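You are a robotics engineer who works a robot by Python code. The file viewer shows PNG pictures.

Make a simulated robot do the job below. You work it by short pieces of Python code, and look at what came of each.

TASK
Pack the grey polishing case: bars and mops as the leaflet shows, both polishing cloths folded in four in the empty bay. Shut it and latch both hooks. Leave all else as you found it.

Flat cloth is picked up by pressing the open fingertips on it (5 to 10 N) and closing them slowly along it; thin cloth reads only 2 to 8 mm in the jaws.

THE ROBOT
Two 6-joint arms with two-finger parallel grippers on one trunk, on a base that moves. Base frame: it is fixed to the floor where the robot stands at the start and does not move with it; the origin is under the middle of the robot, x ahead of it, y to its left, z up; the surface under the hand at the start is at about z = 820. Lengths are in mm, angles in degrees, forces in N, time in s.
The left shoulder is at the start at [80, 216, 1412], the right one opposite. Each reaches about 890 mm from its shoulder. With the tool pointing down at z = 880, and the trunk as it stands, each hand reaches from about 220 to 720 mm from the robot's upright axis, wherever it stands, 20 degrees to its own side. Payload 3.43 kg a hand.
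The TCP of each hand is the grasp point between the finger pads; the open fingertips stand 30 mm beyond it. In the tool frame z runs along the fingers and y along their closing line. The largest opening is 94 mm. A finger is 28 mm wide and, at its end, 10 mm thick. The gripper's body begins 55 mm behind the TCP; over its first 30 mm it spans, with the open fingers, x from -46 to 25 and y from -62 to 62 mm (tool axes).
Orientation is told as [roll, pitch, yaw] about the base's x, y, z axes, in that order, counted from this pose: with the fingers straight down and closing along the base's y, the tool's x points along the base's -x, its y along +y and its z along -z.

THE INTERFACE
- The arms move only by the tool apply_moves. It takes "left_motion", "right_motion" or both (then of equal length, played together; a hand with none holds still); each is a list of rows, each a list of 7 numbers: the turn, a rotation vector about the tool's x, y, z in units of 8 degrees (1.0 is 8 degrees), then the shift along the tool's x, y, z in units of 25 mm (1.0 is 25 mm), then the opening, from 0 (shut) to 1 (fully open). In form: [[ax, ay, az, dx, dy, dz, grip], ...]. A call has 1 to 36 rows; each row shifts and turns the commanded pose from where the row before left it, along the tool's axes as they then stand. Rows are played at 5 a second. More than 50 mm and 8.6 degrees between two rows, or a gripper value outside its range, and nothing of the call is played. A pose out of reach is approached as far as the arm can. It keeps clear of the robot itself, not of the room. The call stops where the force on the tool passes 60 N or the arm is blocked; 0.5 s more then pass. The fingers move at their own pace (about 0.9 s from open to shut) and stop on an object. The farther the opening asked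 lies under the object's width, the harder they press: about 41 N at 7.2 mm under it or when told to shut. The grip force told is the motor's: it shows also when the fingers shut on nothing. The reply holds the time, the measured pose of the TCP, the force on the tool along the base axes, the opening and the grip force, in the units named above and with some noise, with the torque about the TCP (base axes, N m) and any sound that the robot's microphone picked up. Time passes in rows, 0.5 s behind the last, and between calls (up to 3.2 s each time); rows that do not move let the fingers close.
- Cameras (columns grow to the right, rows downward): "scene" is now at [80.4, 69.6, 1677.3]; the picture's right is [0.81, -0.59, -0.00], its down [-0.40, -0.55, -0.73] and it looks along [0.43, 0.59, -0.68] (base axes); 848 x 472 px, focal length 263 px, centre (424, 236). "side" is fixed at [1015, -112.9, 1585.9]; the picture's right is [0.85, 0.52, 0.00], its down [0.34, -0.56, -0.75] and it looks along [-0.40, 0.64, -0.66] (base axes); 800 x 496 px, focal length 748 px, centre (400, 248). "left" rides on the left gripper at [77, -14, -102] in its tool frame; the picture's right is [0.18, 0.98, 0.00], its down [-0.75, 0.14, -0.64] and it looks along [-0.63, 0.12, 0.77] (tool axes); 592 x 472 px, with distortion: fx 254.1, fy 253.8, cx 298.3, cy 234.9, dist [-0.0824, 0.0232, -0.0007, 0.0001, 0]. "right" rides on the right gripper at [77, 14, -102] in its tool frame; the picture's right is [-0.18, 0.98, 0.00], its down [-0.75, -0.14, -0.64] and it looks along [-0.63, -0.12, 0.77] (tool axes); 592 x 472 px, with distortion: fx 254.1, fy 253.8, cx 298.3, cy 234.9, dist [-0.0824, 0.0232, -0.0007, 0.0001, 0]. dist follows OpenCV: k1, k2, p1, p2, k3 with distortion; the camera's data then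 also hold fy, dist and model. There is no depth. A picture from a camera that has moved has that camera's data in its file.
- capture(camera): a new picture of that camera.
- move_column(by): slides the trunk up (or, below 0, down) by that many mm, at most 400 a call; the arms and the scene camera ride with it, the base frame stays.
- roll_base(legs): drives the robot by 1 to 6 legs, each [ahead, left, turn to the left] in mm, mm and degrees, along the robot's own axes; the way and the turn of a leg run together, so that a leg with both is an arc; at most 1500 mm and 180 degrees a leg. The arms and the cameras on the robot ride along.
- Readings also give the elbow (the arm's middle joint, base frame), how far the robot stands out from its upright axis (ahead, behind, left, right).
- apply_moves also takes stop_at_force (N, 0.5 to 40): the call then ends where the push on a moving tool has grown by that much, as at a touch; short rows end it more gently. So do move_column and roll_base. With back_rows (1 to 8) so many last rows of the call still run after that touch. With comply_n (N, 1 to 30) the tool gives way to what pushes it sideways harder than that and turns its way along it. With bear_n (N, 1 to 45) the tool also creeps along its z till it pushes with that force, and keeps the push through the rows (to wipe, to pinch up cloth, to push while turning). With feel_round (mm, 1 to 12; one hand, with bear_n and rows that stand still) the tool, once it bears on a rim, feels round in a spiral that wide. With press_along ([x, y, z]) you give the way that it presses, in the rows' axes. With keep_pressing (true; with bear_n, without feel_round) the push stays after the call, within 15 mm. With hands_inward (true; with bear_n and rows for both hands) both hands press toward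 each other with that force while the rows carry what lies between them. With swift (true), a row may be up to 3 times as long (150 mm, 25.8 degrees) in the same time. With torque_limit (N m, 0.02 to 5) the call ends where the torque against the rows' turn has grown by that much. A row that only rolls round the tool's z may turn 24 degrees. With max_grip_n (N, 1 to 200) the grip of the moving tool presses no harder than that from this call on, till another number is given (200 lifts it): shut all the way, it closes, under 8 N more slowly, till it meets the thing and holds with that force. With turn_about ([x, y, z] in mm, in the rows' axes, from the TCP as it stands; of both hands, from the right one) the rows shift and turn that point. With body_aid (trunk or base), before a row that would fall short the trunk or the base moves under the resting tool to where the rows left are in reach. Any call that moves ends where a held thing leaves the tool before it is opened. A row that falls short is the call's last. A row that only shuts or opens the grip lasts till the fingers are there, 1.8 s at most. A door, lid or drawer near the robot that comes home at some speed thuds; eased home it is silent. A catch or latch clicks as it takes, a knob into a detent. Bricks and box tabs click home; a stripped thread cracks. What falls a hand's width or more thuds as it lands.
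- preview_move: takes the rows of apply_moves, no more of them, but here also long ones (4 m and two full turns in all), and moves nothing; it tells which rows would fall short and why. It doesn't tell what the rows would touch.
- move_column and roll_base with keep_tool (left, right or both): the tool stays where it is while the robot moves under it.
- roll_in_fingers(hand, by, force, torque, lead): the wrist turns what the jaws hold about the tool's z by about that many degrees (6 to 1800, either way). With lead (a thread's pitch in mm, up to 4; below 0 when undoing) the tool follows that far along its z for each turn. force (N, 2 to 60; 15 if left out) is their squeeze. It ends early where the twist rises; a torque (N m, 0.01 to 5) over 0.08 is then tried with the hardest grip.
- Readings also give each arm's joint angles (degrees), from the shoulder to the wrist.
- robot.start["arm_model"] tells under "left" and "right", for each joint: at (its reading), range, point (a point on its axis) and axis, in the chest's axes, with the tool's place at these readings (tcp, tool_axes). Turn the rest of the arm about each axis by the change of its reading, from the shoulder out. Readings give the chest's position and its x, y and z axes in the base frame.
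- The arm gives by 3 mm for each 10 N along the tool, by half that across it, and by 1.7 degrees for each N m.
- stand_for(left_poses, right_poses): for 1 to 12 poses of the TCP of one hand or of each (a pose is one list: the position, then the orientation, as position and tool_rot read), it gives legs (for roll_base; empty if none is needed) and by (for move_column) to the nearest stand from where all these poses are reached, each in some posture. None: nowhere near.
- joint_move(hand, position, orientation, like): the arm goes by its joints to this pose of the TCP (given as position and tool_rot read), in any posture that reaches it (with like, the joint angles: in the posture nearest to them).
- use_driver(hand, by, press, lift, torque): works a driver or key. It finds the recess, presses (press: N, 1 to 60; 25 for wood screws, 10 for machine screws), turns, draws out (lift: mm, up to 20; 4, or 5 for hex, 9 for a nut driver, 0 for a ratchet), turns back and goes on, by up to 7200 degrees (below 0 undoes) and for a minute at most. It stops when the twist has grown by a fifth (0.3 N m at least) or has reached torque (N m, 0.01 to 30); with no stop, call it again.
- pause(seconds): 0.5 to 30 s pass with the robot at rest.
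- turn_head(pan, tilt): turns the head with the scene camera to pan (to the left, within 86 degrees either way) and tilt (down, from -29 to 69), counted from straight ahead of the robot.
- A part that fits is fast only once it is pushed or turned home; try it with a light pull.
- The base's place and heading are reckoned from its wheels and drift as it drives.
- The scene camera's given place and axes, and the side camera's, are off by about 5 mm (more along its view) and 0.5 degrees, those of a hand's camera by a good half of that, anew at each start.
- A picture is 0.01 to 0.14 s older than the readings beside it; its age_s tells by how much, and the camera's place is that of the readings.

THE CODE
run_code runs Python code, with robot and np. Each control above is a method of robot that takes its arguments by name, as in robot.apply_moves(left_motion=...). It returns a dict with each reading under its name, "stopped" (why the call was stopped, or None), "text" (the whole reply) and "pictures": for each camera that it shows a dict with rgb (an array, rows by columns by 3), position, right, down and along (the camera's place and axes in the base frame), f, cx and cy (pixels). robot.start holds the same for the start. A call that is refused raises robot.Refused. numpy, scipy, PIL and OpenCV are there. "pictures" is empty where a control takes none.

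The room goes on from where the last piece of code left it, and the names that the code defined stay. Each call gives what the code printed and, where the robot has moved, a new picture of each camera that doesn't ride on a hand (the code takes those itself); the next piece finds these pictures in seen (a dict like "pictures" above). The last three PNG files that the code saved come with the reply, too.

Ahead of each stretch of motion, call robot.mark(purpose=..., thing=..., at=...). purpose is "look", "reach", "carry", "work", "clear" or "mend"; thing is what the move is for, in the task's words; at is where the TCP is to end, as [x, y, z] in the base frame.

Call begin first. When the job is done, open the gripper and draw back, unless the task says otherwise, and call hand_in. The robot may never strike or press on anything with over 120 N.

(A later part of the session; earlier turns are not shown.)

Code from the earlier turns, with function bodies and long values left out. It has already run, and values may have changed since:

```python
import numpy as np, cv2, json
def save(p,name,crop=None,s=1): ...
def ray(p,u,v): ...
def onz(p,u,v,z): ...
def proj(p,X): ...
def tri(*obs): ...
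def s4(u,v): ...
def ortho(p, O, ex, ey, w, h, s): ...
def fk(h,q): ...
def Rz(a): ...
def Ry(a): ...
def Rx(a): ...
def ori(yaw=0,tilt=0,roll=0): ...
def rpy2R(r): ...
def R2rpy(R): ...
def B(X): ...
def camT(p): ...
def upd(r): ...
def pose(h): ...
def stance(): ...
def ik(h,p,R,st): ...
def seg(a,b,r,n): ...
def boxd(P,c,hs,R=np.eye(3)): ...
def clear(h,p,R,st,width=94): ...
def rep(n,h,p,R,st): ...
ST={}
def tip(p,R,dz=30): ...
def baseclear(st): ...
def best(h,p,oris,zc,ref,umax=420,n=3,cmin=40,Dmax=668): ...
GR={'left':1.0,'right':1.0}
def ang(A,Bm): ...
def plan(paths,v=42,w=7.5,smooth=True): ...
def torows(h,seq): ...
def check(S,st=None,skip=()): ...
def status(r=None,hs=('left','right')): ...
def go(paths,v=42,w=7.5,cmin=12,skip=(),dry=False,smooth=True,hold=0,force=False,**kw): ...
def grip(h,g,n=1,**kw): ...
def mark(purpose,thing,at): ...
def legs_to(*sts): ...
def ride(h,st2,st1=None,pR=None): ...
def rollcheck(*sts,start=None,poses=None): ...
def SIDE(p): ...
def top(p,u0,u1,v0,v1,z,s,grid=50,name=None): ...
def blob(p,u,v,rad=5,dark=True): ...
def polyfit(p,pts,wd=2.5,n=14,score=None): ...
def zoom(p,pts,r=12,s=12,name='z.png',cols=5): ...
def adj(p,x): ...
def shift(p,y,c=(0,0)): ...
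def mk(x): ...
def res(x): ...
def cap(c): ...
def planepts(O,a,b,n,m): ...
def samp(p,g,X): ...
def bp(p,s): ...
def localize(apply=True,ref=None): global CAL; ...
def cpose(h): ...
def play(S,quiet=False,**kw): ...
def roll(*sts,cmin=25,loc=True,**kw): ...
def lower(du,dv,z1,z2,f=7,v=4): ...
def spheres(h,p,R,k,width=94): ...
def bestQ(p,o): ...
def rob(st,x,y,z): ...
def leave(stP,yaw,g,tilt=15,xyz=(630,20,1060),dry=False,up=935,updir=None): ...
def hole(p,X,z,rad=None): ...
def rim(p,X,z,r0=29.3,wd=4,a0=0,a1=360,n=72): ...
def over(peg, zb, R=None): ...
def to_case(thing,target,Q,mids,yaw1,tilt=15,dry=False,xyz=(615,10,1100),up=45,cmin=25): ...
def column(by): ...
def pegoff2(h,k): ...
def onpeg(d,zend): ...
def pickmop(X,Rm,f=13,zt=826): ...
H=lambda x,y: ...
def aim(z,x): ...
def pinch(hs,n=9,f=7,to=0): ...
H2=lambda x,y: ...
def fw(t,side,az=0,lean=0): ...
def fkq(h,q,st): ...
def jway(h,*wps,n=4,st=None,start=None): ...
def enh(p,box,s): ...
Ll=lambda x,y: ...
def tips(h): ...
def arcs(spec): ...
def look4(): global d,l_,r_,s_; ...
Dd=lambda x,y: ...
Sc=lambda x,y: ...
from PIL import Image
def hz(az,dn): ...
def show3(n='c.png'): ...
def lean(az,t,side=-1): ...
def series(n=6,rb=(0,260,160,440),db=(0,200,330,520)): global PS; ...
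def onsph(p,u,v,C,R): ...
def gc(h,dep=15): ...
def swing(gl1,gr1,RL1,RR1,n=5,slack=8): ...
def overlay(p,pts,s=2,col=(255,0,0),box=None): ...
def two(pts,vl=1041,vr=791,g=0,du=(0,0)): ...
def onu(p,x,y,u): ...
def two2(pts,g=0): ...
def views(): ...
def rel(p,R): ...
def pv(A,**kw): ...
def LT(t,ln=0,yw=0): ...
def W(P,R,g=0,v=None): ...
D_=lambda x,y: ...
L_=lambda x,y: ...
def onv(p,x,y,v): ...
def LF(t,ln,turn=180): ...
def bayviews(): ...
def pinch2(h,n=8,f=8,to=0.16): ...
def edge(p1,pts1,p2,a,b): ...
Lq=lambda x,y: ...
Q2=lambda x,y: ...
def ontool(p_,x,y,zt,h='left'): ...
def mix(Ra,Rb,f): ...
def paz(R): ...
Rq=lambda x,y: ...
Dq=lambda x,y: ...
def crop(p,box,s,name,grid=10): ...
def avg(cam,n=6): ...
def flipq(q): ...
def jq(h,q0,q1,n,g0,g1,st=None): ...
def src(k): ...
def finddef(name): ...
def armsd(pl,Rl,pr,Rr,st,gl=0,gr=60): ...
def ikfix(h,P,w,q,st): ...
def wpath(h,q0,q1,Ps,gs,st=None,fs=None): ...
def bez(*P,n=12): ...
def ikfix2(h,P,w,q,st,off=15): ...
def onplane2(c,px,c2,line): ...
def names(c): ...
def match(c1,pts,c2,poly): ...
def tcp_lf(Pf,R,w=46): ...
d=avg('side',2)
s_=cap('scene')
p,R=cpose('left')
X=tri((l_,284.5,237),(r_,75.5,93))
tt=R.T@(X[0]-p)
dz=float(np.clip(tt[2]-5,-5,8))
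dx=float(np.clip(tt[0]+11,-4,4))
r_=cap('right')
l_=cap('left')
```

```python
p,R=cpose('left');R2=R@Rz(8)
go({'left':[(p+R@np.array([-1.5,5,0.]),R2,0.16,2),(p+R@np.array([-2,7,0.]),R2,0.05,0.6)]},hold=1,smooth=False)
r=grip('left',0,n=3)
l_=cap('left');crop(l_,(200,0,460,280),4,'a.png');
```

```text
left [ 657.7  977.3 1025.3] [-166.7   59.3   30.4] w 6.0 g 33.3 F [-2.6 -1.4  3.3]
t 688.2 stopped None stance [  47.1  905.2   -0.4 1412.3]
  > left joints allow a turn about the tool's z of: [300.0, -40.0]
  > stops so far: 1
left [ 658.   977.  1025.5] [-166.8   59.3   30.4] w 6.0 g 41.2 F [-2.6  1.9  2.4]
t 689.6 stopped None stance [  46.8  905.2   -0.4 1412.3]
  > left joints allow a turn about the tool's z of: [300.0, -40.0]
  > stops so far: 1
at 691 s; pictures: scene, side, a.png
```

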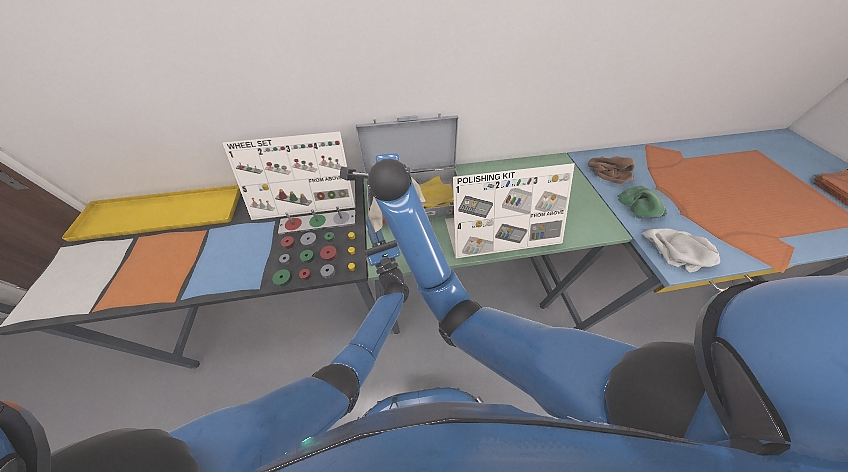

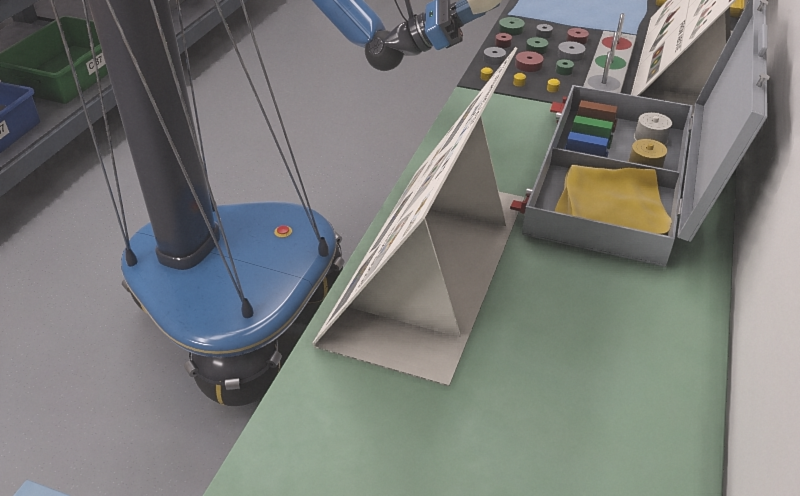

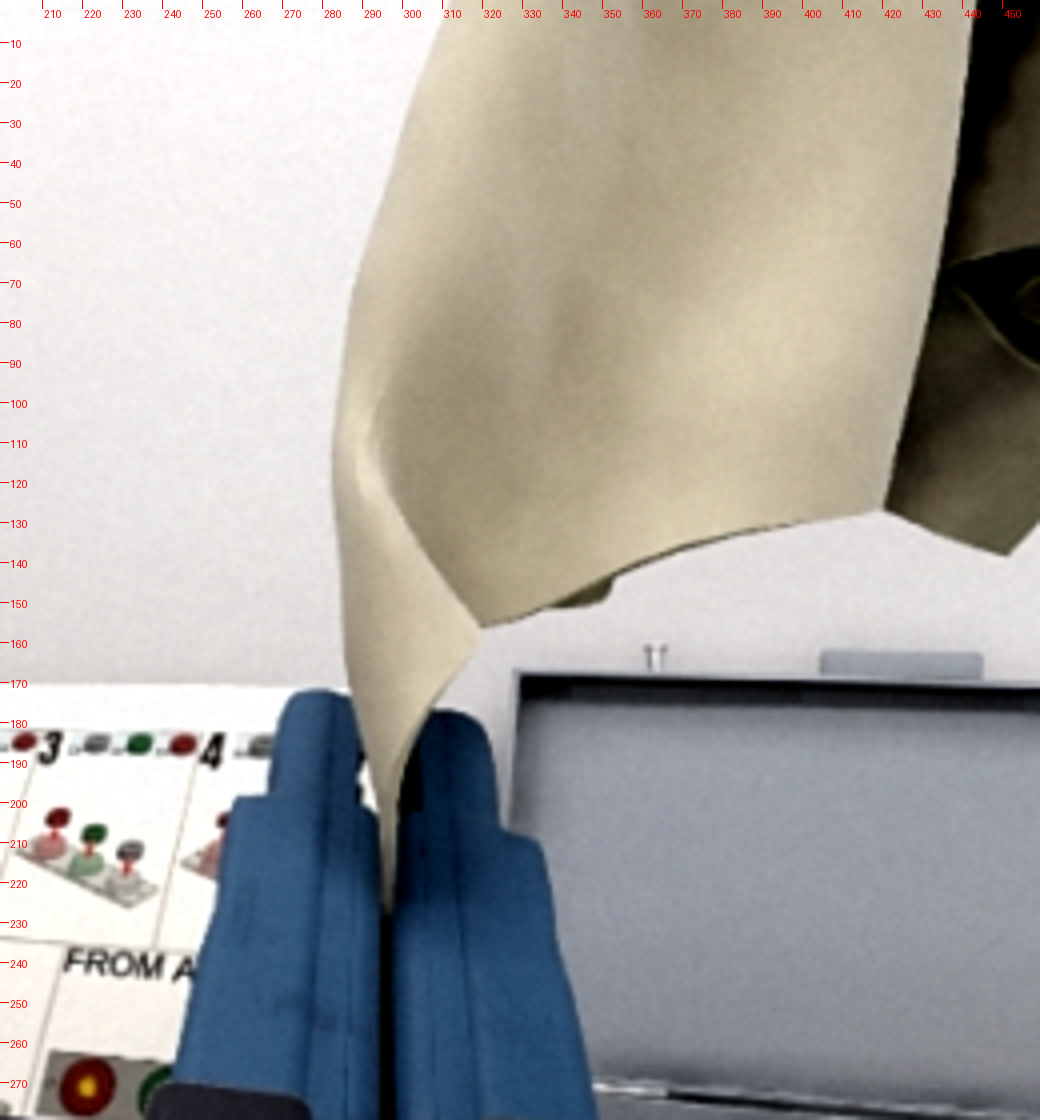

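```python
import inspect
for n in ['fw','hz','lean','LT','LF','W','go','pv','wpath','ikfix2','two','two2','rel','grip','pinch2','flipq','look4','show3','mix','tips','tip','gc','armsd']:
    try:
        print(finddef(n))
    except Exception as e:
        print(n,'ERR',e)
```

```text
[('code70', 'def fw(t,side,az=0,lean=0):\n    """fingers tilted t forward (azimuth az), leaning toward +v by lean; camera on side (+1 left, -1 right)"""\n    Q=Rz(az)@Ry(-t)@Rx(lean);return Q@aim((0,0,-1),(0,side,0))')]
[('code96', 'def hz(az,dn):\n    a=np.radians(az);b=np.radians(dn)\n    return aim(np.array([np.cos(a)*np.cos(b),np.sin(a)*np.cos(b),-np.sin(b)]),np.array([0,0,1.]))')]
[('code103', 'def lean(az,t,side=-1):\n    a=np.radians(az);b=np.radians(t)\n    z=np.array([np.cos(a)*np.sin(b),np.sin(a)*np.sin(b),-np.cos(b)])\n    x=side*np.array([np.cos(a)*np.cos(b),np.sin(a)*np.cos(b),np.sin(b)])\n    return aim(z,x)')]
[('code133', 'def LT(t,ln=0,yw=0): return Rz(yw)@Rx(-ln)@Ry(-t)@Rv')]
[('code136', 'def LF(t,ln,turn=180): return Rx(-ln)@Ry(-t)@Rv@Rz(turn)')]
[('code133', 'def W(P,R,g=0,v=None):\n    w=(tip(np.array(P,float),R),R,g);return w if v is None else w+(v,)')]
[('code9', "def go(paths,v=42,w=7.5,cmin=12,skip=(),dry=False,smooth=True,hold=0,force=False,**kw):\n    S=plan(paths,v,w,smooth)\n    for h in S: S[h]=S[h]+[S[h][-1]]*hold\n    c=check(S,skip=skip);ok=all(c[h]['clear'][0]>=cmin and not c[h]['bad'] for h in S) and c.get('arms',99)>5\n    if dry or not ok: print('check',c)\n    if dry: return S\n    assert ok or force,'path not clear'\n    return play(S,**kw)")]
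[('code128', "def pv(A,**kw):\n    S=plan(A,**kw);r=robot.preview_move(**{h+'_motion':torows(h,S[h]) for h in S});return r['text']")]
[('code193', 'def wpath(h,q0,q1,Ps,gs,st=None,fs=None):\n    """wrist joints run evenly from q0 to q1 while the fingertips follow Ps"""\n    st=stance() if st is None else st;n=len(Ps);out=[];q=q0\n    for i,P in enumerate(Ps):\n        f=(i+1)/n if fs is None else fs[i]\n        q=ikfix(h,np.array(P,float),q0[4:]+(q1[4:]-q0[4:])*f,q,st);out.append((*fkq(h,q,st),gs[i] if hasattr(gs,\'__len__\') else gs))\n    return out')]
[('code206', 'def ikfix2(h,P,w,q,st,off=15):\n    def f(x):\n        qq=np.array([x[0],x[1],0,x[2],*w]);p,R=fkq(h,qq,st);return p+R[:,2]*off-P\n    x=least_squares(f,q[[0,1,3]]).x;return np.array([x[0],x[1],0,x[2],*w])')]
[('code115', "def two(pts,vl=1041,vr=791,g=0,du=(0,0)):\n    out={'left':[],'right':[]}\n    for q in pts:\n        u,z,t=q[:3];sp=q[3:4]\n        for h,v,sd,e in (('left',vl,-1,du[0]),('right',vr,1,du[1])):\n            R=fw(t,sd);out[h].append((tip(np.array([u+e,v,z],float),R),R,g)+tuple(sp))\n    return out")]
[('code119', "def two2(pts,g=0):\n    out={'left':[],'right':[]}\n    for u,z,t,yw,vl,vr,sp in pts:\n        for h,v,sd in (('left',vl,-1),('right',vr,1)):\n            R=fw(t,sd)@Ry(yw);out[h].append((tip(np.array([u,v,z],float),R),R,g,sp))\n    return out")]
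[('code123', 'def rel(p,R): return [(p+np.array([-3,0,0])+up*2,R,0.1,3),(p+np.array([-5,0,0])+up*6,R,0.2,3),(p+np.array([-30,0,12]),R,0.2,10),(p+np.array([-70,0,30]),R,0.3,22)]')]
[('code9', "def grip(h,g,n=1,**kw):\n    r=upd(robot.apply_moves(**{h+'_motion':[[0,0,0,0,0,0,g]]*n},**kw));GR[h]=g;status(r,[h]);return r")]
[('code151', "def pinch2(h,n=8,f=8,to=0.16):\n    rows=[[0,0,0,0,0,0,GR[h]]]*2+[[0,0,0,0,0,0,float(g)] for g in np.linspace(GR[h],to,n+1)[1:]]\n    r=upd(robot.apply_moves(**{h+'_motion':rows},bear_n=f));GR[h]=to;CMD[h]=None;status(r,[h])\n    r=upd(robot.apply_moves(**{h+'_motion':[[0,0,0,0,0,0,0]]*2}));GR[h]=0;CMD[h]=None;status(r,[h]);return r")]
[('code186', 'def flipq(q):\n    q=np.array(q,float).copy();q[4]=(q[4]+360)%360-180;q[5]=-q[5];q[6]=(q[6]+360)%360-180;return q')]
[('code92', "def look4():\n    global s_,d,l_,r_\n    s_=cap('scene');d=cap('side');l_=cap('left');r_=cap('right')")]
[('code98', "def show3(n='c.png'):\n    look4()\n    Image.fromarray(np.hstack([l_['rgb'],r_['rgb']])).resize((1776,708),Image.LANCZOS).save(n)")]
[('code170', 'def mix(Ra,Rb,f): return Slerp([0,1],Rot.from_matrix([Ra,Rb]))(f).as_matrix()')]
[('code91', 'def tips(h): p,R=cpose(h);return p+30*R[:,2]')]
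[('code7', 'def tip(p,R,dz=30): return np.array(p,float)-dz*R[:,2]')]
[('code111', 'def gc(h,dep=15):\n    p,R=cpose(h);return p+R[:,2]*(30-dep)')]
[('code192', "def armsd(pl,Rl,pr,Rr,st,gl=0,gr=60):\n    ka,kb=clear('left',pl,Rl,st,gl),clear('right',pr,Rr,st,gr)\n    if not(ka and kb): return None\n    return (np.linalg.norm(ka['P'][:,None,:3]-kb['P'][None,:,:3],axis=2)-ka['P'][:,None,3]-kb['P'][None,:,3]).min(),ka,kb")]
at 691 s; pictures: none, as the robot has not moved
```

```python
show3()
Image.fromarray(s_['rgb']).resize((1696,944),Image.LANCZOS).save('s.png')
Image.fromarray(d['rgb']).resize((1600,992),Image.LANCZOS).save('d.png')
print(stance(),tips('left'),tips('right'),GR)
for h in ('left','right'): print(h,np.round(jq(h),1))
```

```text
[  46.8  905.2   -0.4 1412.3] [ 682.7  983.6 1040.4] [ 700.  905. 1195.] {'left': 0, 'right': 0.0}
Traceback (most recent call last):
  File "code258", line 6, in <module>
    for h in ('left','right'): print(h,np.round(jq(h),1))
                                                ~~^^^
TypeError: jq() missing 5 required positional arguments: 'q0', 'q1', 'n', 'g0', and 'g1'
at 697 s; pictures: c.png, s.png, d.png
```

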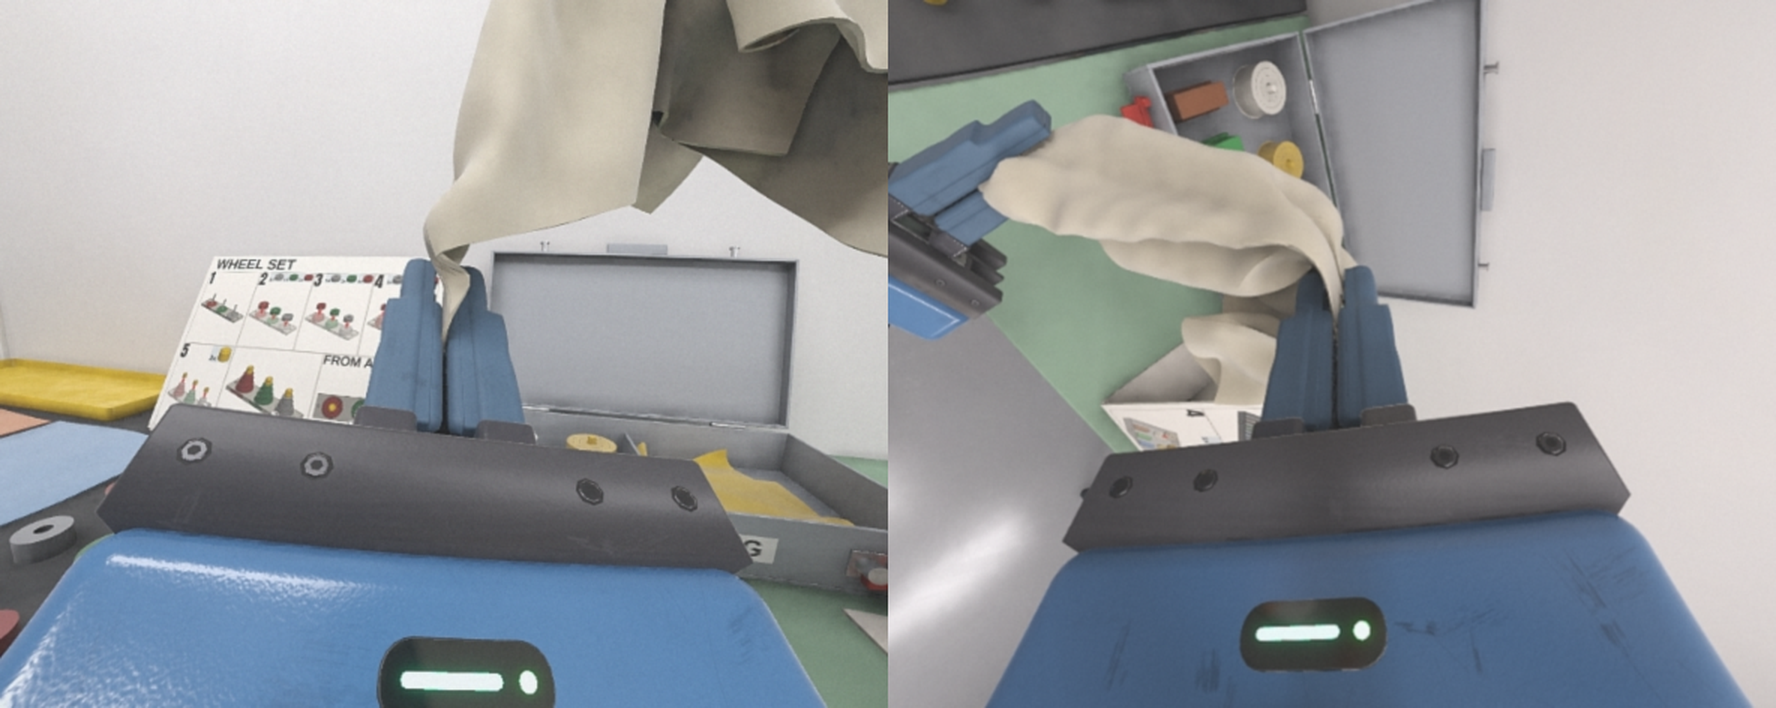

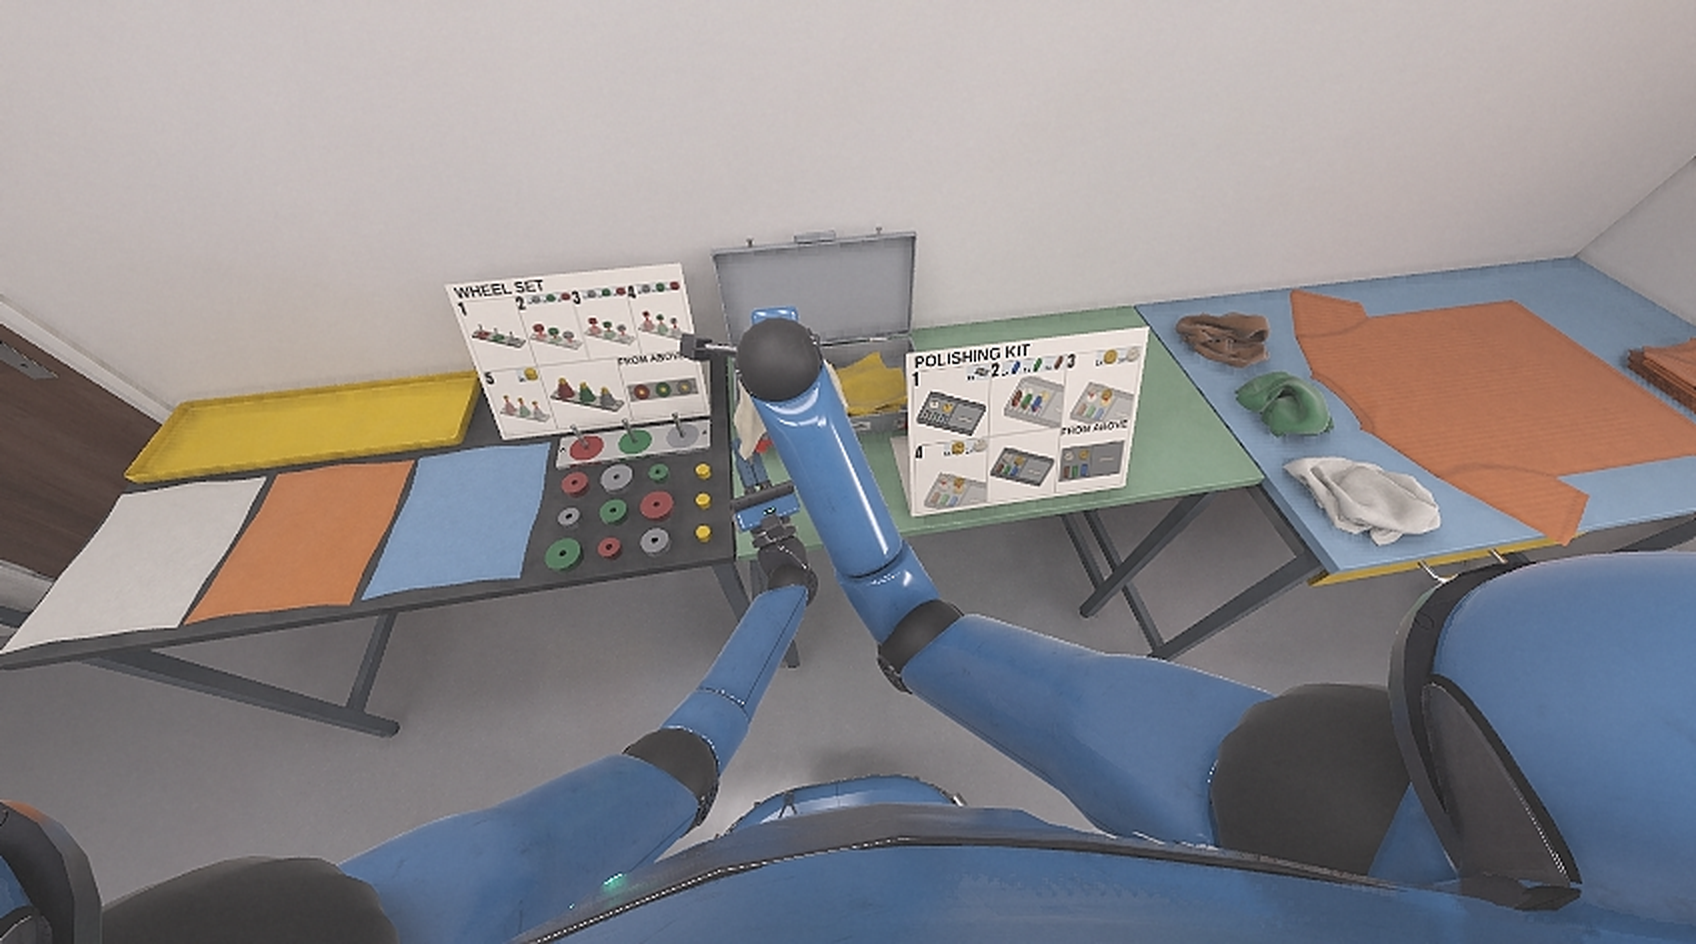

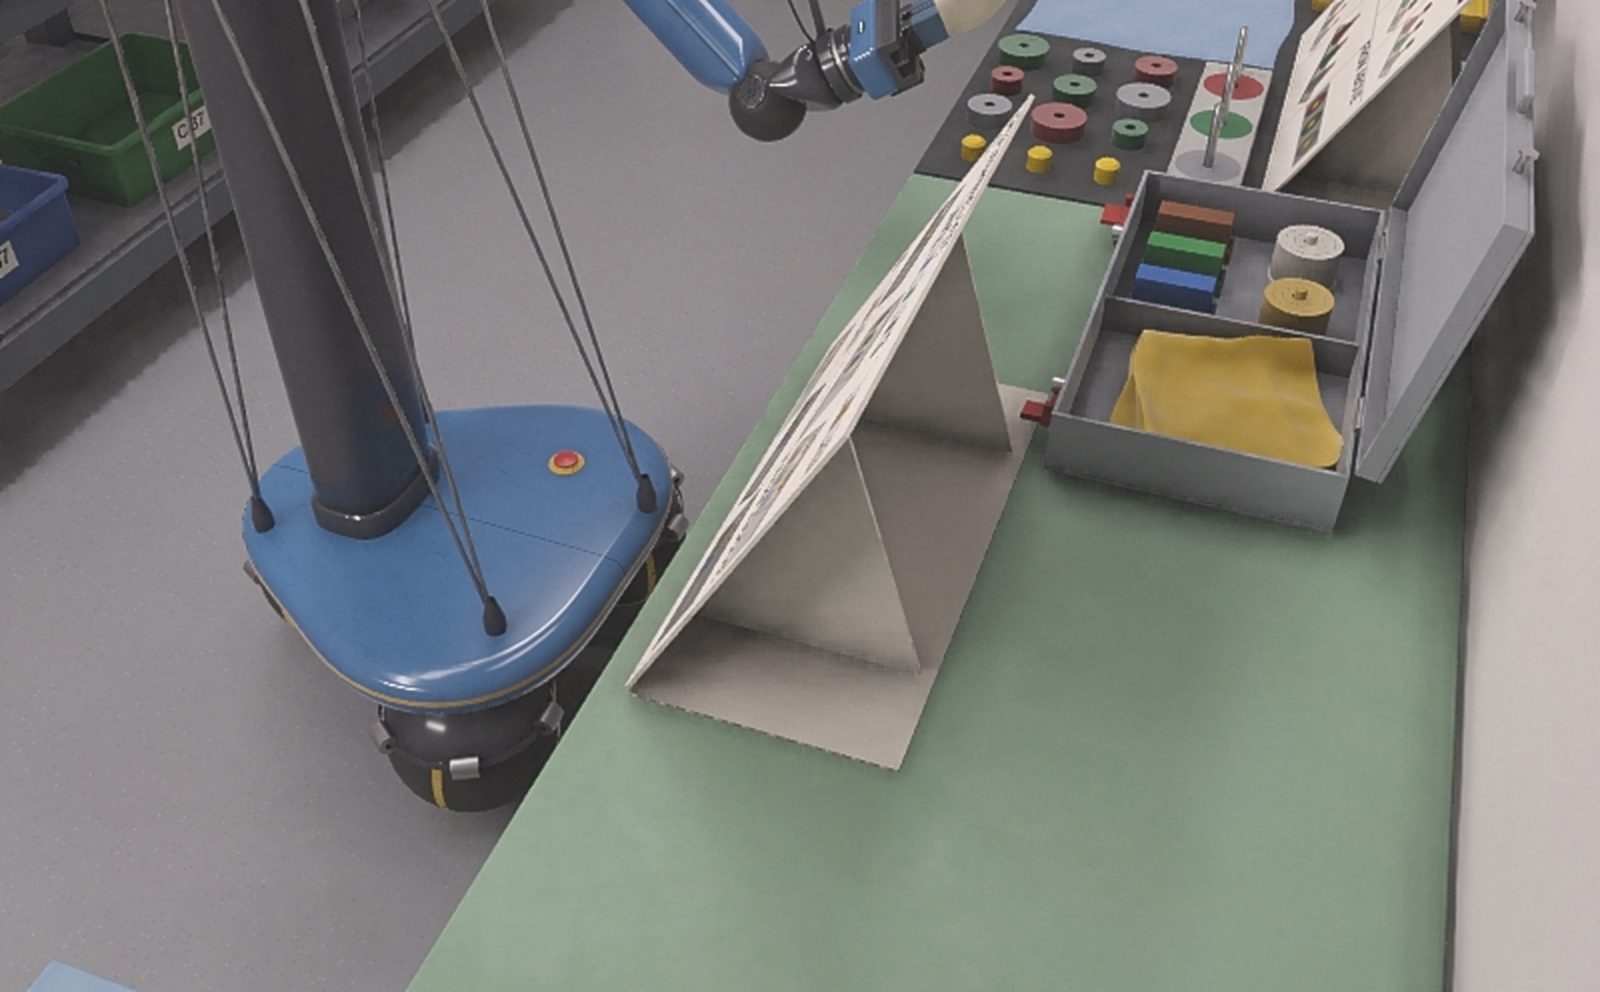

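```python
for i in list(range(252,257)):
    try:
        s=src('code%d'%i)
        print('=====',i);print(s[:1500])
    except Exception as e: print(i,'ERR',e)
for n in ['plan','check','clear','ik','fkq','jq','cpose','pose','play','status','bez']:
    try:
        print(finddef(n)[-1][1])
    except Exception as e:
        print(n,'ERR',e)
```

```text
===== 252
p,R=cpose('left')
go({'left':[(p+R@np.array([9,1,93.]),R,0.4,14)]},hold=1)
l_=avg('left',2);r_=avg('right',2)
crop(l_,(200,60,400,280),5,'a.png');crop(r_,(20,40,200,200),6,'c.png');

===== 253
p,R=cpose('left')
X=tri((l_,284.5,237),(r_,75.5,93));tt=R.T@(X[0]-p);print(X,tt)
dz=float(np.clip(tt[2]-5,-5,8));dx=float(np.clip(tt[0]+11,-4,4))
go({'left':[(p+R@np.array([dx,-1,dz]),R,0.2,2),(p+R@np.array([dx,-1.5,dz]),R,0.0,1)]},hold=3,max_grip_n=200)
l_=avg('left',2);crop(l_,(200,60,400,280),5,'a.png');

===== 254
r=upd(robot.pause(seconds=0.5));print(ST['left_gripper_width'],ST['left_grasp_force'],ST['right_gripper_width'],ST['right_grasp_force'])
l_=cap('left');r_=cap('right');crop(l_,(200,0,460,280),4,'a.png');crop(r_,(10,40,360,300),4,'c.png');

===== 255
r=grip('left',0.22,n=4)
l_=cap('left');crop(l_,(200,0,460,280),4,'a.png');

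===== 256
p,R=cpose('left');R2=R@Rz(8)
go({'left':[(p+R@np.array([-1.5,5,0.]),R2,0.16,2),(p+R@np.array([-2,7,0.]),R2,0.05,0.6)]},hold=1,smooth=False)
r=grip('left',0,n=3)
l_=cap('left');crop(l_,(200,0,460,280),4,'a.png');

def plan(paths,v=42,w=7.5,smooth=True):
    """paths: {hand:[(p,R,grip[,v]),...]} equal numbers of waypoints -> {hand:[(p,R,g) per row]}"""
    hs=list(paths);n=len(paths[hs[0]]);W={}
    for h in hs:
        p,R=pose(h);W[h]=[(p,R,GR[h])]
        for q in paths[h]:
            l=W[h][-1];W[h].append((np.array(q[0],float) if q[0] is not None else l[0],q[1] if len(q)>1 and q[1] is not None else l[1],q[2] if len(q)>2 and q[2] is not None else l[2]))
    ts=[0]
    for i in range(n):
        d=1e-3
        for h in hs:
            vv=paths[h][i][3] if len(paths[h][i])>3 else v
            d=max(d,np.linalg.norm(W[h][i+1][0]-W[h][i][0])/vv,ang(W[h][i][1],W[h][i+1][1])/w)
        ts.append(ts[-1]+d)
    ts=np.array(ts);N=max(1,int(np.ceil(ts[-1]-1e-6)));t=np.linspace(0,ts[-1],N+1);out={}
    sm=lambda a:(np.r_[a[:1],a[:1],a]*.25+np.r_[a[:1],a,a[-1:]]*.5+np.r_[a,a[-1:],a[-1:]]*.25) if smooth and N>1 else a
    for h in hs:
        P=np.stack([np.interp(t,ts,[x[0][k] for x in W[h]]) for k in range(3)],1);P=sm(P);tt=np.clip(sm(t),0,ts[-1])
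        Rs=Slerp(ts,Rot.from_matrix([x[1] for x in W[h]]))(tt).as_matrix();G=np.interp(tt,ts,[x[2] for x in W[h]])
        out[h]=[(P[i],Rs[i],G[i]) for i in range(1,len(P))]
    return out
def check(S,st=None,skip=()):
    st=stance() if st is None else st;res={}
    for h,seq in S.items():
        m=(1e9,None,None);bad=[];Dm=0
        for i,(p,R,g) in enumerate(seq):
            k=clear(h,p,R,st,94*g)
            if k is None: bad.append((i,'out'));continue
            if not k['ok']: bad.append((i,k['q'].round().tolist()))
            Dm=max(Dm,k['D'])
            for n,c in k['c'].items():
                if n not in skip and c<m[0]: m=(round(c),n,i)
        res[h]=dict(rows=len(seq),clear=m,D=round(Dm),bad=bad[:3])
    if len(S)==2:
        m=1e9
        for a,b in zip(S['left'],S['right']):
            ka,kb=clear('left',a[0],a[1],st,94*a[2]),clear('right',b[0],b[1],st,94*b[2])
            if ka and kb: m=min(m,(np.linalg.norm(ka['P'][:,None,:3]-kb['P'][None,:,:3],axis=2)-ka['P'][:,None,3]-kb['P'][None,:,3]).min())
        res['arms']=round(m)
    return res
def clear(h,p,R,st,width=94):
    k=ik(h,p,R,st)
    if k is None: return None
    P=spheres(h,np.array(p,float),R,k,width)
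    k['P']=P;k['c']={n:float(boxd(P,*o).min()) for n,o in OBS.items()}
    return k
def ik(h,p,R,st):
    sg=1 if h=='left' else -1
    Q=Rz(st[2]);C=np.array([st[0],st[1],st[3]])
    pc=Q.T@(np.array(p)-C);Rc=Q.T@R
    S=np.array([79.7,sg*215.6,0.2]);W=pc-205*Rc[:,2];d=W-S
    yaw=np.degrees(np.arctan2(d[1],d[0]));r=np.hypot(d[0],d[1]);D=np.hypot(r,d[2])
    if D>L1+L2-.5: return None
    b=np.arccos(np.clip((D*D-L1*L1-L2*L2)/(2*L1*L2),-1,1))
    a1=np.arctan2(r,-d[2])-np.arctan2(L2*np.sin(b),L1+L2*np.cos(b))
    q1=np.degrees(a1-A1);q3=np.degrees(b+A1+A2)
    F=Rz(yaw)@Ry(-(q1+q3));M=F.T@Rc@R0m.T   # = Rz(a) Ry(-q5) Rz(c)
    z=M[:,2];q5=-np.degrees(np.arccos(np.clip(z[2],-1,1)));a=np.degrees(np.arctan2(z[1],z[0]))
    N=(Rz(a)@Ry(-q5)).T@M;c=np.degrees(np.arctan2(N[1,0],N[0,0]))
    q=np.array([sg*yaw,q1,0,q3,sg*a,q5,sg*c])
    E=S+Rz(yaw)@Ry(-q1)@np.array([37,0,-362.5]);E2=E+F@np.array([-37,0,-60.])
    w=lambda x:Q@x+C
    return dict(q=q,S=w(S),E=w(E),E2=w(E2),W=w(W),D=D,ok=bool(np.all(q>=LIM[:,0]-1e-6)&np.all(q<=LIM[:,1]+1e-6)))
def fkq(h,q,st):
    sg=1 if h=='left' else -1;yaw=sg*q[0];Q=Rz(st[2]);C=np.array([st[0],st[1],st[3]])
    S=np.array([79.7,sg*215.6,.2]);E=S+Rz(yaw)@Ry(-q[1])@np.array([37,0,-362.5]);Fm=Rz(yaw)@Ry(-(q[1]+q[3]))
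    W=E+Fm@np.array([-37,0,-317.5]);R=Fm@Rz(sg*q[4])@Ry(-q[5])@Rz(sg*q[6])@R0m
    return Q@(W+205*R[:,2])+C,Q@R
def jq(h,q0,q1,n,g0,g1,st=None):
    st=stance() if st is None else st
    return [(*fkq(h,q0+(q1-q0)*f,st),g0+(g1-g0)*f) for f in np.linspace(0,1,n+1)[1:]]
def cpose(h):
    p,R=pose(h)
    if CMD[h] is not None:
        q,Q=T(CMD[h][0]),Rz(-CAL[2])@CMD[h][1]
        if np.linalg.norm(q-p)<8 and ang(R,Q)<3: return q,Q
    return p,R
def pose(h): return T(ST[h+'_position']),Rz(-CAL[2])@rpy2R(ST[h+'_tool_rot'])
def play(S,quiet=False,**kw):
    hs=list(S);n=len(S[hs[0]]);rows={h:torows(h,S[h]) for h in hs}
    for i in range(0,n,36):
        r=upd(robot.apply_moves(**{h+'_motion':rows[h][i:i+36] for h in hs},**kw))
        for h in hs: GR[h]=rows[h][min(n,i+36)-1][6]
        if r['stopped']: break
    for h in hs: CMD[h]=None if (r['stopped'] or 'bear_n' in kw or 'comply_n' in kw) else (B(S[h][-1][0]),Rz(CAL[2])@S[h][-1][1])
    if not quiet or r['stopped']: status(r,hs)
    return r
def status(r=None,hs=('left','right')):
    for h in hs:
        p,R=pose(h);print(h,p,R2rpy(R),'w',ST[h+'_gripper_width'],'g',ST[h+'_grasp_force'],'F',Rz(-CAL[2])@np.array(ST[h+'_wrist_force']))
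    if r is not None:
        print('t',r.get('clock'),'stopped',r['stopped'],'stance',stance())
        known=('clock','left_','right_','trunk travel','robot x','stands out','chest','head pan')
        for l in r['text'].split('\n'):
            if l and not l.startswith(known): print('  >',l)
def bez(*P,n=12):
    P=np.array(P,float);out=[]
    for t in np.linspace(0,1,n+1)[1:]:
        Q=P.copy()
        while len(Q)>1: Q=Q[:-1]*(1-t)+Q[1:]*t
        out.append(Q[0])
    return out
at 697 s; pictures: none, as the robot has not moved
```

```python
st=stance()
ql0=flipq(ik('left',*cpose('left'),st)['q']);qr0=ik('right',*cpose('right'),st)['q'];print(ql0,qr0,np.linalg.norm(gc('left')-gc('right')))
for t,az in ((45,0),(45,-10),(50,0),(50,-10)):
    R=fw(t,-1,az);k=ik('left',tip(np.array([715,930,1240.]),R),R,st);print(t,az,k['q'].round(),round(k['D']))
for az in(-20,0,20,35):
  for dn in (10,20):
    R=hz(az,dn);P=np.array([680,900,985.])-R[:,2]*100;k=ik('right',tip(P,R),R,st);print(az,dn,k['q'].round(),flipq(k['q']).round(),round(k['D']))
for P in [(680,900,975),(680,930,975),(660,900,975),(700,950,975)]: print(P,proj(d,np.array(P,float)),proj(s_,np.array(P,float)))
```

```text
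[-27.5  13.5   0.   56.   40.5  65.2 127.4] [-29.4  30.3   0.  110.1 -22.5 -92.1 108. ] 188.00546056158652
45 0 [ -24.   40.    0.  108.  -18. -105.  103.] 462
45 -10 [ -20.   39.    0.  110.   -8. -104.   96.] 453
50 0 [-25.  37.   0. 111. -19. -99. 103.] 450
50 -10 [-21.  36.   0. 113.  -9. -99.  96.] 440
-20 10 [-53.   8.   0.  86. -78. -74. -97.] [-53.   8.   0.  86. 102.  74.  83.] 549
-20 20 [ -51.    9.    0.   95.  -65.  -77. -110.] [-51.   9.   0.  95. 115.  77.  70.] 516
0 10 [ -44.   -8.    0.  103.  -70.  -46. -108.] [-44.  -8.   0. 103. 110.  46.  72.] 481
0 20 [ -42.   -5.    0.  111.  -50.  -54. -128.] [-42.  -5.   0. 111. 130.  54.  52.] 447
20 10 [ -22.  -15.    0.  110.   -7.  -15. -173.] [-22. -15.   0. 110. 173.  15.   7.] 454
20 20 [ -22.  -12.    0.  117.   -3.  -36. -177.] [-22. -12.   0. 117. 177.  36.   3.] 419
35 10 [ -5. -11.   0. 107.  63. -34. 116.] [  -5.  -11.    0.  107. -117.   34.  -64.] 467
35 20 [ -6.  -8.   0. 114.  40. -46. 139.] [  -6.   -8.    0.  114. -140.   46.  -41.] 433
(680, 900, 975) [[477.1  49.7]] [[400.5 229.4]]
(680, 930, 975) [[481.7  42.5]] [[391.3 230.4]]
(660, 900, 975) [[466.3  47.9]] [[401.1 234.2]]
(700, 950, 975) [[495.4  39.6]] [[384.8 226.4]]
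at 697 s; pictures: none, as the robot has not moved
```

```python
RL=fw(45,-1,-5);TL=np.array([715,925,1240.]);ql1=ik('left',tip(TL,RL),RL,st)['q']
Rr=hz(35,15);Pr=np.array([575,815,1005.]);qr1=ik('right',tip(Pr,Rr),Rr,st)['q'];print(ql1.round(),qr1.round())
n=24
PL=bez(tips('left'),(700,1030,1080),(715,1040,1200),TL,n=n)
PR=bez(tips('right'),(700,860,1130),(660,810,1040),Pr,n=n)
fsl=np.linspace(0,1,n+1)[1:]**0.9;fsr=np.linspace(0,1,n+1)[1:]**1.4
gr=[0]*6+[0.2,0.4]+[0.5]*(n-8)
AL=wpath('left',ql0,ql1,PL,0,fs=fsl);AR=wpath('right',qr0,qr1,PR,gr,fs=fsr)
for a,b in zip(AL,AR):
    ga=a[0]+a[1][:,2]*15;gb=b[0]+b[1][:,2]*15;e=(gb-ga);L=np.linalg.norm(e)
    print(ga.round(),gb.round(),round(L),(a[1].T@e/L).round(2),'zL',a[1][:,2].round(2),round(armsd(a[0],a[1],b[0],b[1],st,0,94*b[2])[0]))
A={'left':AL,'right':AR}
go(A,dry=True,v=18,w=7.3);print(pv(A,v=18,w=7.3))
```

```text
[ -23.   40.    0.  109.  -13. -104.  100.] [  1. -15.   0. 114.  56. -43. 122.]
[ 672.  987. 1039.] [ 688.  899. 1196.] 181 [0.8 0.3 0.4] zL [0.9 0.1 0.5] 139
[ 674.  993. 1045.] [ 687.  893. 1188.] 174 [0.9 0.3 0.4] zL [0.9 0.1 0.4] 127
[ 675.  999. 1053.] [ 686.  887. 1179.] 169 [0.9 0.4 0.3] zL [0.9 0.  0.4] 117
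[ 677. 1004. 1061.] [ 685.  882. 1170.] 164 [0.9 0.4 0.3] zL [ 0.9 -0.   0.4] 109
[ 679. 1008. 1069.] [ 683.  876. 1161.] 161 [0.8 0.5 0.3] zL [ 0.9 -0.1  0.3] 104
[ 681. 1012. 1079.] [ 681.  870. 1152.] 160 [0.8 0.5 0.2] zL [ 1.  -0.1  0.3] 101
[ 682. 1015. 1088.] [ 678.  864. 1143.] 161 [0.8 0.5 0.2] zL [ 1.  -0.1  0.2] 98
[ 684. 1017. 1098.] [ 675.  858. 1134.] 163 [0.8 0.6 0.1] zL [ 1.  -0.2  0.2] 87
[ 686. 1019. 1108.] [ 671.  852. 1125.] 168 [0.8 0.6 0.1] zL [ 1.  -0.2  0.1] 79
[ 688. 1019. 1119.] [ 667.  847. 1116.] 174 [0.7 0.7 0.1] zL [ 1.  -0.2  0.1] 73
[ 689. 1019. 1130.] [ 663.  842. 1106.] 181 [0.7 0.7 0.1] zL [ 1.  -0.2  0. ] 71
[ 691. 1018. 1140.] [ 658.  837. 1097.] 189 [0.7 0.7 0.1] zL [ 1.  -0.2 -0. ] 72
[ 692. 1016. 1151.] [ 653.  832. 1089.] 199 [0.7 0.7 0.1] zL [ 1.  -0.2 -0.1] 77
[ 694. 1014. 1162.] [ 647.  828. 1080.] 208 [0.6 0.8 0. ] zL [ 1.  -0.2 -0.1] 85
[ 695. 1010. 1172.] [ 641.  824. 1071.] 219 [0.6 0.8 0. ] zL [ 1.  -0.2 -0.2] 94
[ 696. 1005. 1183.] [ 634.  820. 1063.] 229 [0.6 0.8 0. ] zL [ 0.9 -0.2 -0.2] 106
[ 697.  999. 1193.] [ 627.  816. 1055.] 239 [0.6 0.8 0. ] zL [ 0.9 -0.2 -0.3] 119
[ 699.  992. 1202.] [ 619.  813. 1047.] 250 [0.6 0.8 0.1] zL [ 0.9 -0.2 -0.3] 133
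[ 700.  984. 1212.] [ 611.  811. 1040.] 260 [0.6 0.8 0.1] zL [ 0.9 -0.2 -0.4] 148
[ 701.  975. 1221.] [ 602.  809. 1033.] 269 [0.5 0.8 0.1] zL [ 0.9 -0.2 -0.4] 165
[ 702.  965. 1229.] [ 593.  808. 1026.] 279 [0.5 0.9 0.1] zL [ 0.8 -0.1 -0.5] 182
[ 702.  953. 1237.] [ 584.  807. 1020.] 287 [0.5 0.9 0.1] zL [ 0.8 -0.1 -0.6] 200
[ 703.  940. 1244.] [ 574.  806. 1014.] 296 [0.5 0.9 0.2] zL [ 0.8 -0.1 -0.6] 204
[ 704.  926. 1251.] [ 563.  807. 1009.] 304 [0.4 0.9 0.3] zL [ 0.7 -0.1 -0.7] 199
check {'left': {'rows': 20, 'clear': (213, 'leaflet', 0), 'D': 629, 'bad': []}, 'right': {'rows': 20, 'clear': (125, 'leaflet', 13), 'D': 451, 'bad': []}, 'arms': 70}
every row is in reach
at 701 s; pictures: scene, side
```

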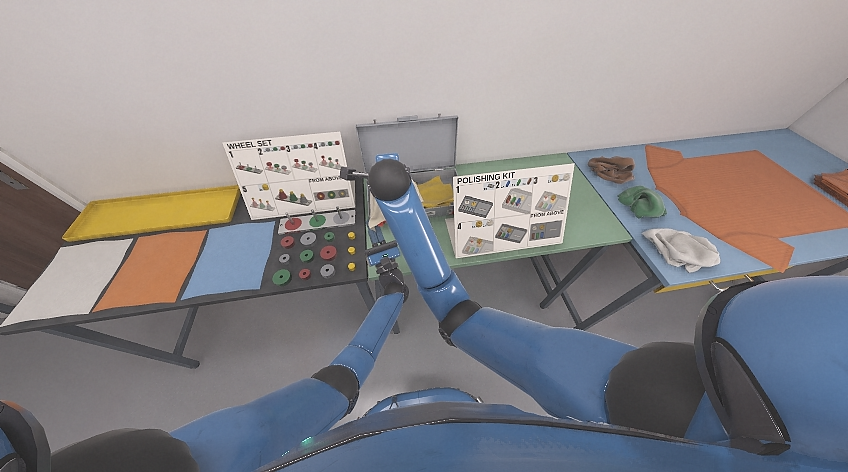

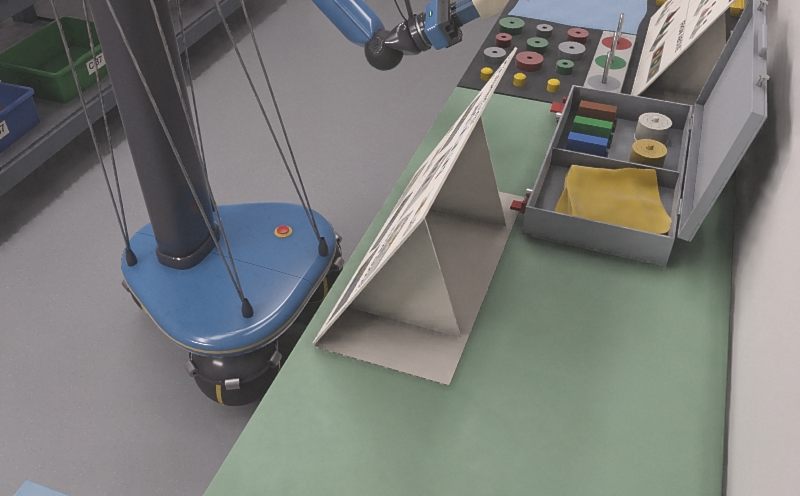

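```python
n=26;k=13
PL=bez(tips('left'),(700,985,1100),(712,975,1180),(714,945,1222),n=k+2)+bez((714,945,1222),(715,930,1240),TL,n=n-k-2)
PR=bez(tips('right'),(705,820,1190),(705,790,1140),(690,820,1110),n=k+1)+bez((690,820,1110),(660,825,1050),Pr,n=n-k-1)
fsl=np.linspace(0,1,n+1)[1:]**1.0;fsr=np.linspace(0,1,n+1)[1:]**1.3
gr=[0]*(k-1)+[0.2,0.4]+[0.5]*(n-k-1)
AL=wpath('left',ql0,ql1,PL,0,fs=fsl);AR=wpath('right',qr0,qr1,PR,gr,fs=fsr)
for a,b in zip(AL,AR):
    ga=a[0]+a[1][:,2]*15;gb=b[0]+b[1][:,2]*15;e=(gb-ga);L=np.linalg.norm(e)
    print(ga.round(),gb.round(),b[2],round(L),(a[1].T@e/L).round(2),'zL',a[1][:,2].round(2),round(armsd(a[0],a[1],b[0],b[1],st,0,94*b[2])[0]))
A={'left':AL,'right':AR}
go(A,dry=True,v=20,w=7.3);print(pv(A,v=20,w=7.3))
```

```text
[ 673.  981. 1045.] [ 689.  888. 1202.] 0 184 [0.8 0.4 0.4] zL [0.8 0.2 0.5] 141
[ 676.  982. 1058.] [ 690.  872. 1199.] 0 180 [0.8 0.4 0.4] zL [0.9 0.1 0.5] 132
[ 679.  982. 1071.] [ 690.  858. 1195.] 0 176 [0.8 0.5 0.3] zL [0.9 0.1 0.5] 125
[ 682.  982. 1085.] [ 691.  845. 1190.] 0 173 [0.8 0.6 0.3] zL [0.9 0.  0.5] 120
[ 685.  981. 1098.] [ 691.  835. 1184.] 0 170 [0.7 0.6 0.3] zL [ 0.9 -0.   0.4] 116
[ 687.  981. 1112.] [ 691.  825. 1178.] 0 168 [0.7 0.7 0.3] zL [ 0.9 -0.1  0.4] 114
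[ 689.  979. 1126.] [ 690.  818. 1170.] 0 167 [0.7 0.7 0.2] zL [ 0.9 -0.1  0.4] 111
[ 691.  977. 1139.] [ 690.  812. 1163.] 0 167 [0.6 0.8 0.2] zL [ 0.9 -0.2  0.3] 100
[ 693.  975. 1152.] [ 689.  808. 1155.] 0 167 [0.6 0.8 0.2] zL [ 0.9 -0.2  0.3] 90
[ 695.  972. 1165.] [ 687.  806. 1147.] 0 167 [0.6 0.8 0.2] zL [ 0.9 -0.2  0.3] 81
[ 696.  969. 1178.] [ 686.  806. 1140.] 0 168 [0.5 0.8 0.1] zL [ 0.9 -0.3  0.2] 73
[ 698.  965. 1190.] [ 683.  807. 1132.] 0 169 [0.5 0.9 0.1] zL [ 0.9 -0.3  0.2] 67
[ 699.  961. 1201.] [ 681.  810. 1125.] 0.2 170 [0.4 0.9 0.1] zL [ 0.9 -0.3  0.1] 62
[ 699.  956. 1212.] [ 678.  815. 1118.] 0.4 170 [0.4 0.9 0.1] zL [ 0.9 -0.3  0.1] 58
[ 700.  950. 1221.] [ 673.  815. 1108.] 0.5 178 [0.3 0.9 0.1] zL [ 0.9 -0.3  0.1] 62
[ 700.  947. 1225.] [ 667.  815. 1098.] 0.5 187 [0.3 0.9 0.1] zL [ 0.9 -0.3 -0. ] 70
[ 700.  945. 1229.] [ 660.  815. 1088.] 0.5 196 [0.3 0.9 0.1] zL [ 0.9 -0.3 -0.1] 79
[ 700.  942. 1233.] [ 652.  815. 1078.] 0.5 206 [0.4 0.9 0.1] zL [ 0.9 -0.3 -0.1] 91
[ 701.  940. 1236.] [ 644.  814. 1069.] 0.5 216 [0.4 0.9 0.1] zL [ 0.9 -0.3 -0.2] 104
[ 701.  938. 1239.] [ 635.  814. 1060.] 0.5 227 [0.4 0.9 0.1] zL [ 0.9 -0.3 -0.3] 119
[ 701.  935. 1241.] [ 625.  813. 1051.] 0.5 239 [0.4 0.9 0.1] zL [ 0.9 -0.3 -0.3] 135
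[ 702.  933. 1244.] [ 614.  812. 1042.] 0.5 251 [0.4 0.9 0.1] zL [ 0.9 -0.2 -0.4] 153
[ 702.  931. 1246.] [ 603.  811. 1033.] 0.5 264 [0.4 0.9 0.1] zL [ 0.9 -0.2 -0.5] 172
[ 703.  929. 1248.] [ 590.  810. 1025.] 0.5 277 [0.4 0.9 0.2] zL [ 0.8 -0.2 -0.6] 191
[ 703.  928. 1249.] [ 577.  808. 1017.] 0.5 290 [0.4 0.9 0.2] zL [ 0.8 -0.1 -0.6] 198
[ 704.  926. 1251.] [ 563.  807. 1009.] 0.5 304 [0.4 0.9 0.3] zL [ 0.7 -0.1 -0.7] 199
check {'left': {'rows': 21, 'clear': (210, 'leaflet', 0), 'D': 631, 'bad': []}, 'right': {'rows': 21, 'clear': (117, 'leaflet', 13), 'D': 449, 'bad': []}, 'arms': 60}
every row is in reach
at 705 s; pictures: scene, side
```

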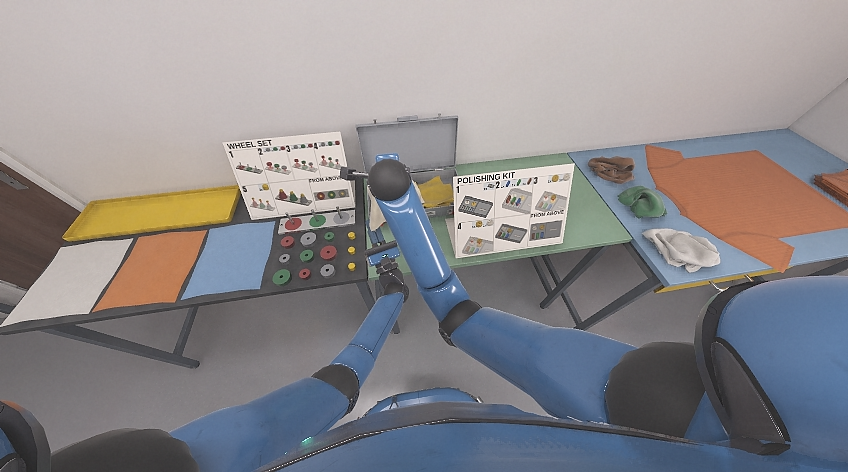

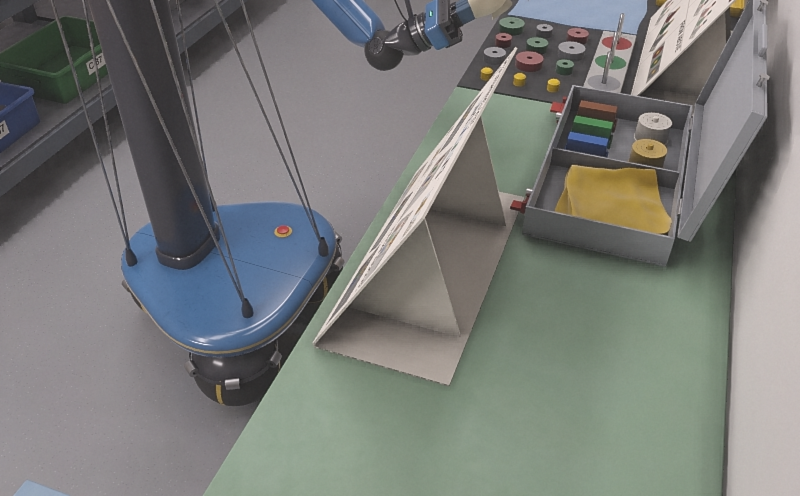

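```python
mark('mend','cream polishing cloth, letting it hang from one corner',AR[-1][0])
go(A,v=17,w=6.5,hold=4)
print(ST['right_joint angles'],ST['left_joint angles'])
for i in range(6): cap('right')
r_=avg('right',3);d=avg('side',3);s_=avg('scene',3);l_=avg('left',3)
Image.fromarray(np.hstack([l_['rgb'],r_['rgb']])).resize((1776,708),Image.LANCZOS).save('c.png')
crop(d,(435,0,555,130),9,'b.png');crop(s_,(350,140,450,260),9,'a.png');
```

```text
left [ 693.8  927.  1261.1] [-44.8   0.   85. ] w 5.9 g 41.5 F [-1.4 -1.6  1.4]
right [ 551.3  798.3 1012.4] [  -0.1   75.  -145.4] w 47.1 g 0.1 F [ 1.1 -2.5  1. ]
t 712.0 stopped None stance [  46.9  905.2   -0.4 1412.3]
  > left joints allow a turn about the tool's z of: [270.0, -70.0]
  > right joints allow a turn about the tool's z of: [50.0, -290.0]
  > stops so far: 1
[0.4, -14.7, 0.0, 113.7, 56.0, -42.7, 122.1] [-22.8, 39.6, 0.0, 108.5, -13.1, -104.4, 99.8]
at 724 s; pictures: scene, side, c.png, b.png, a.png
```

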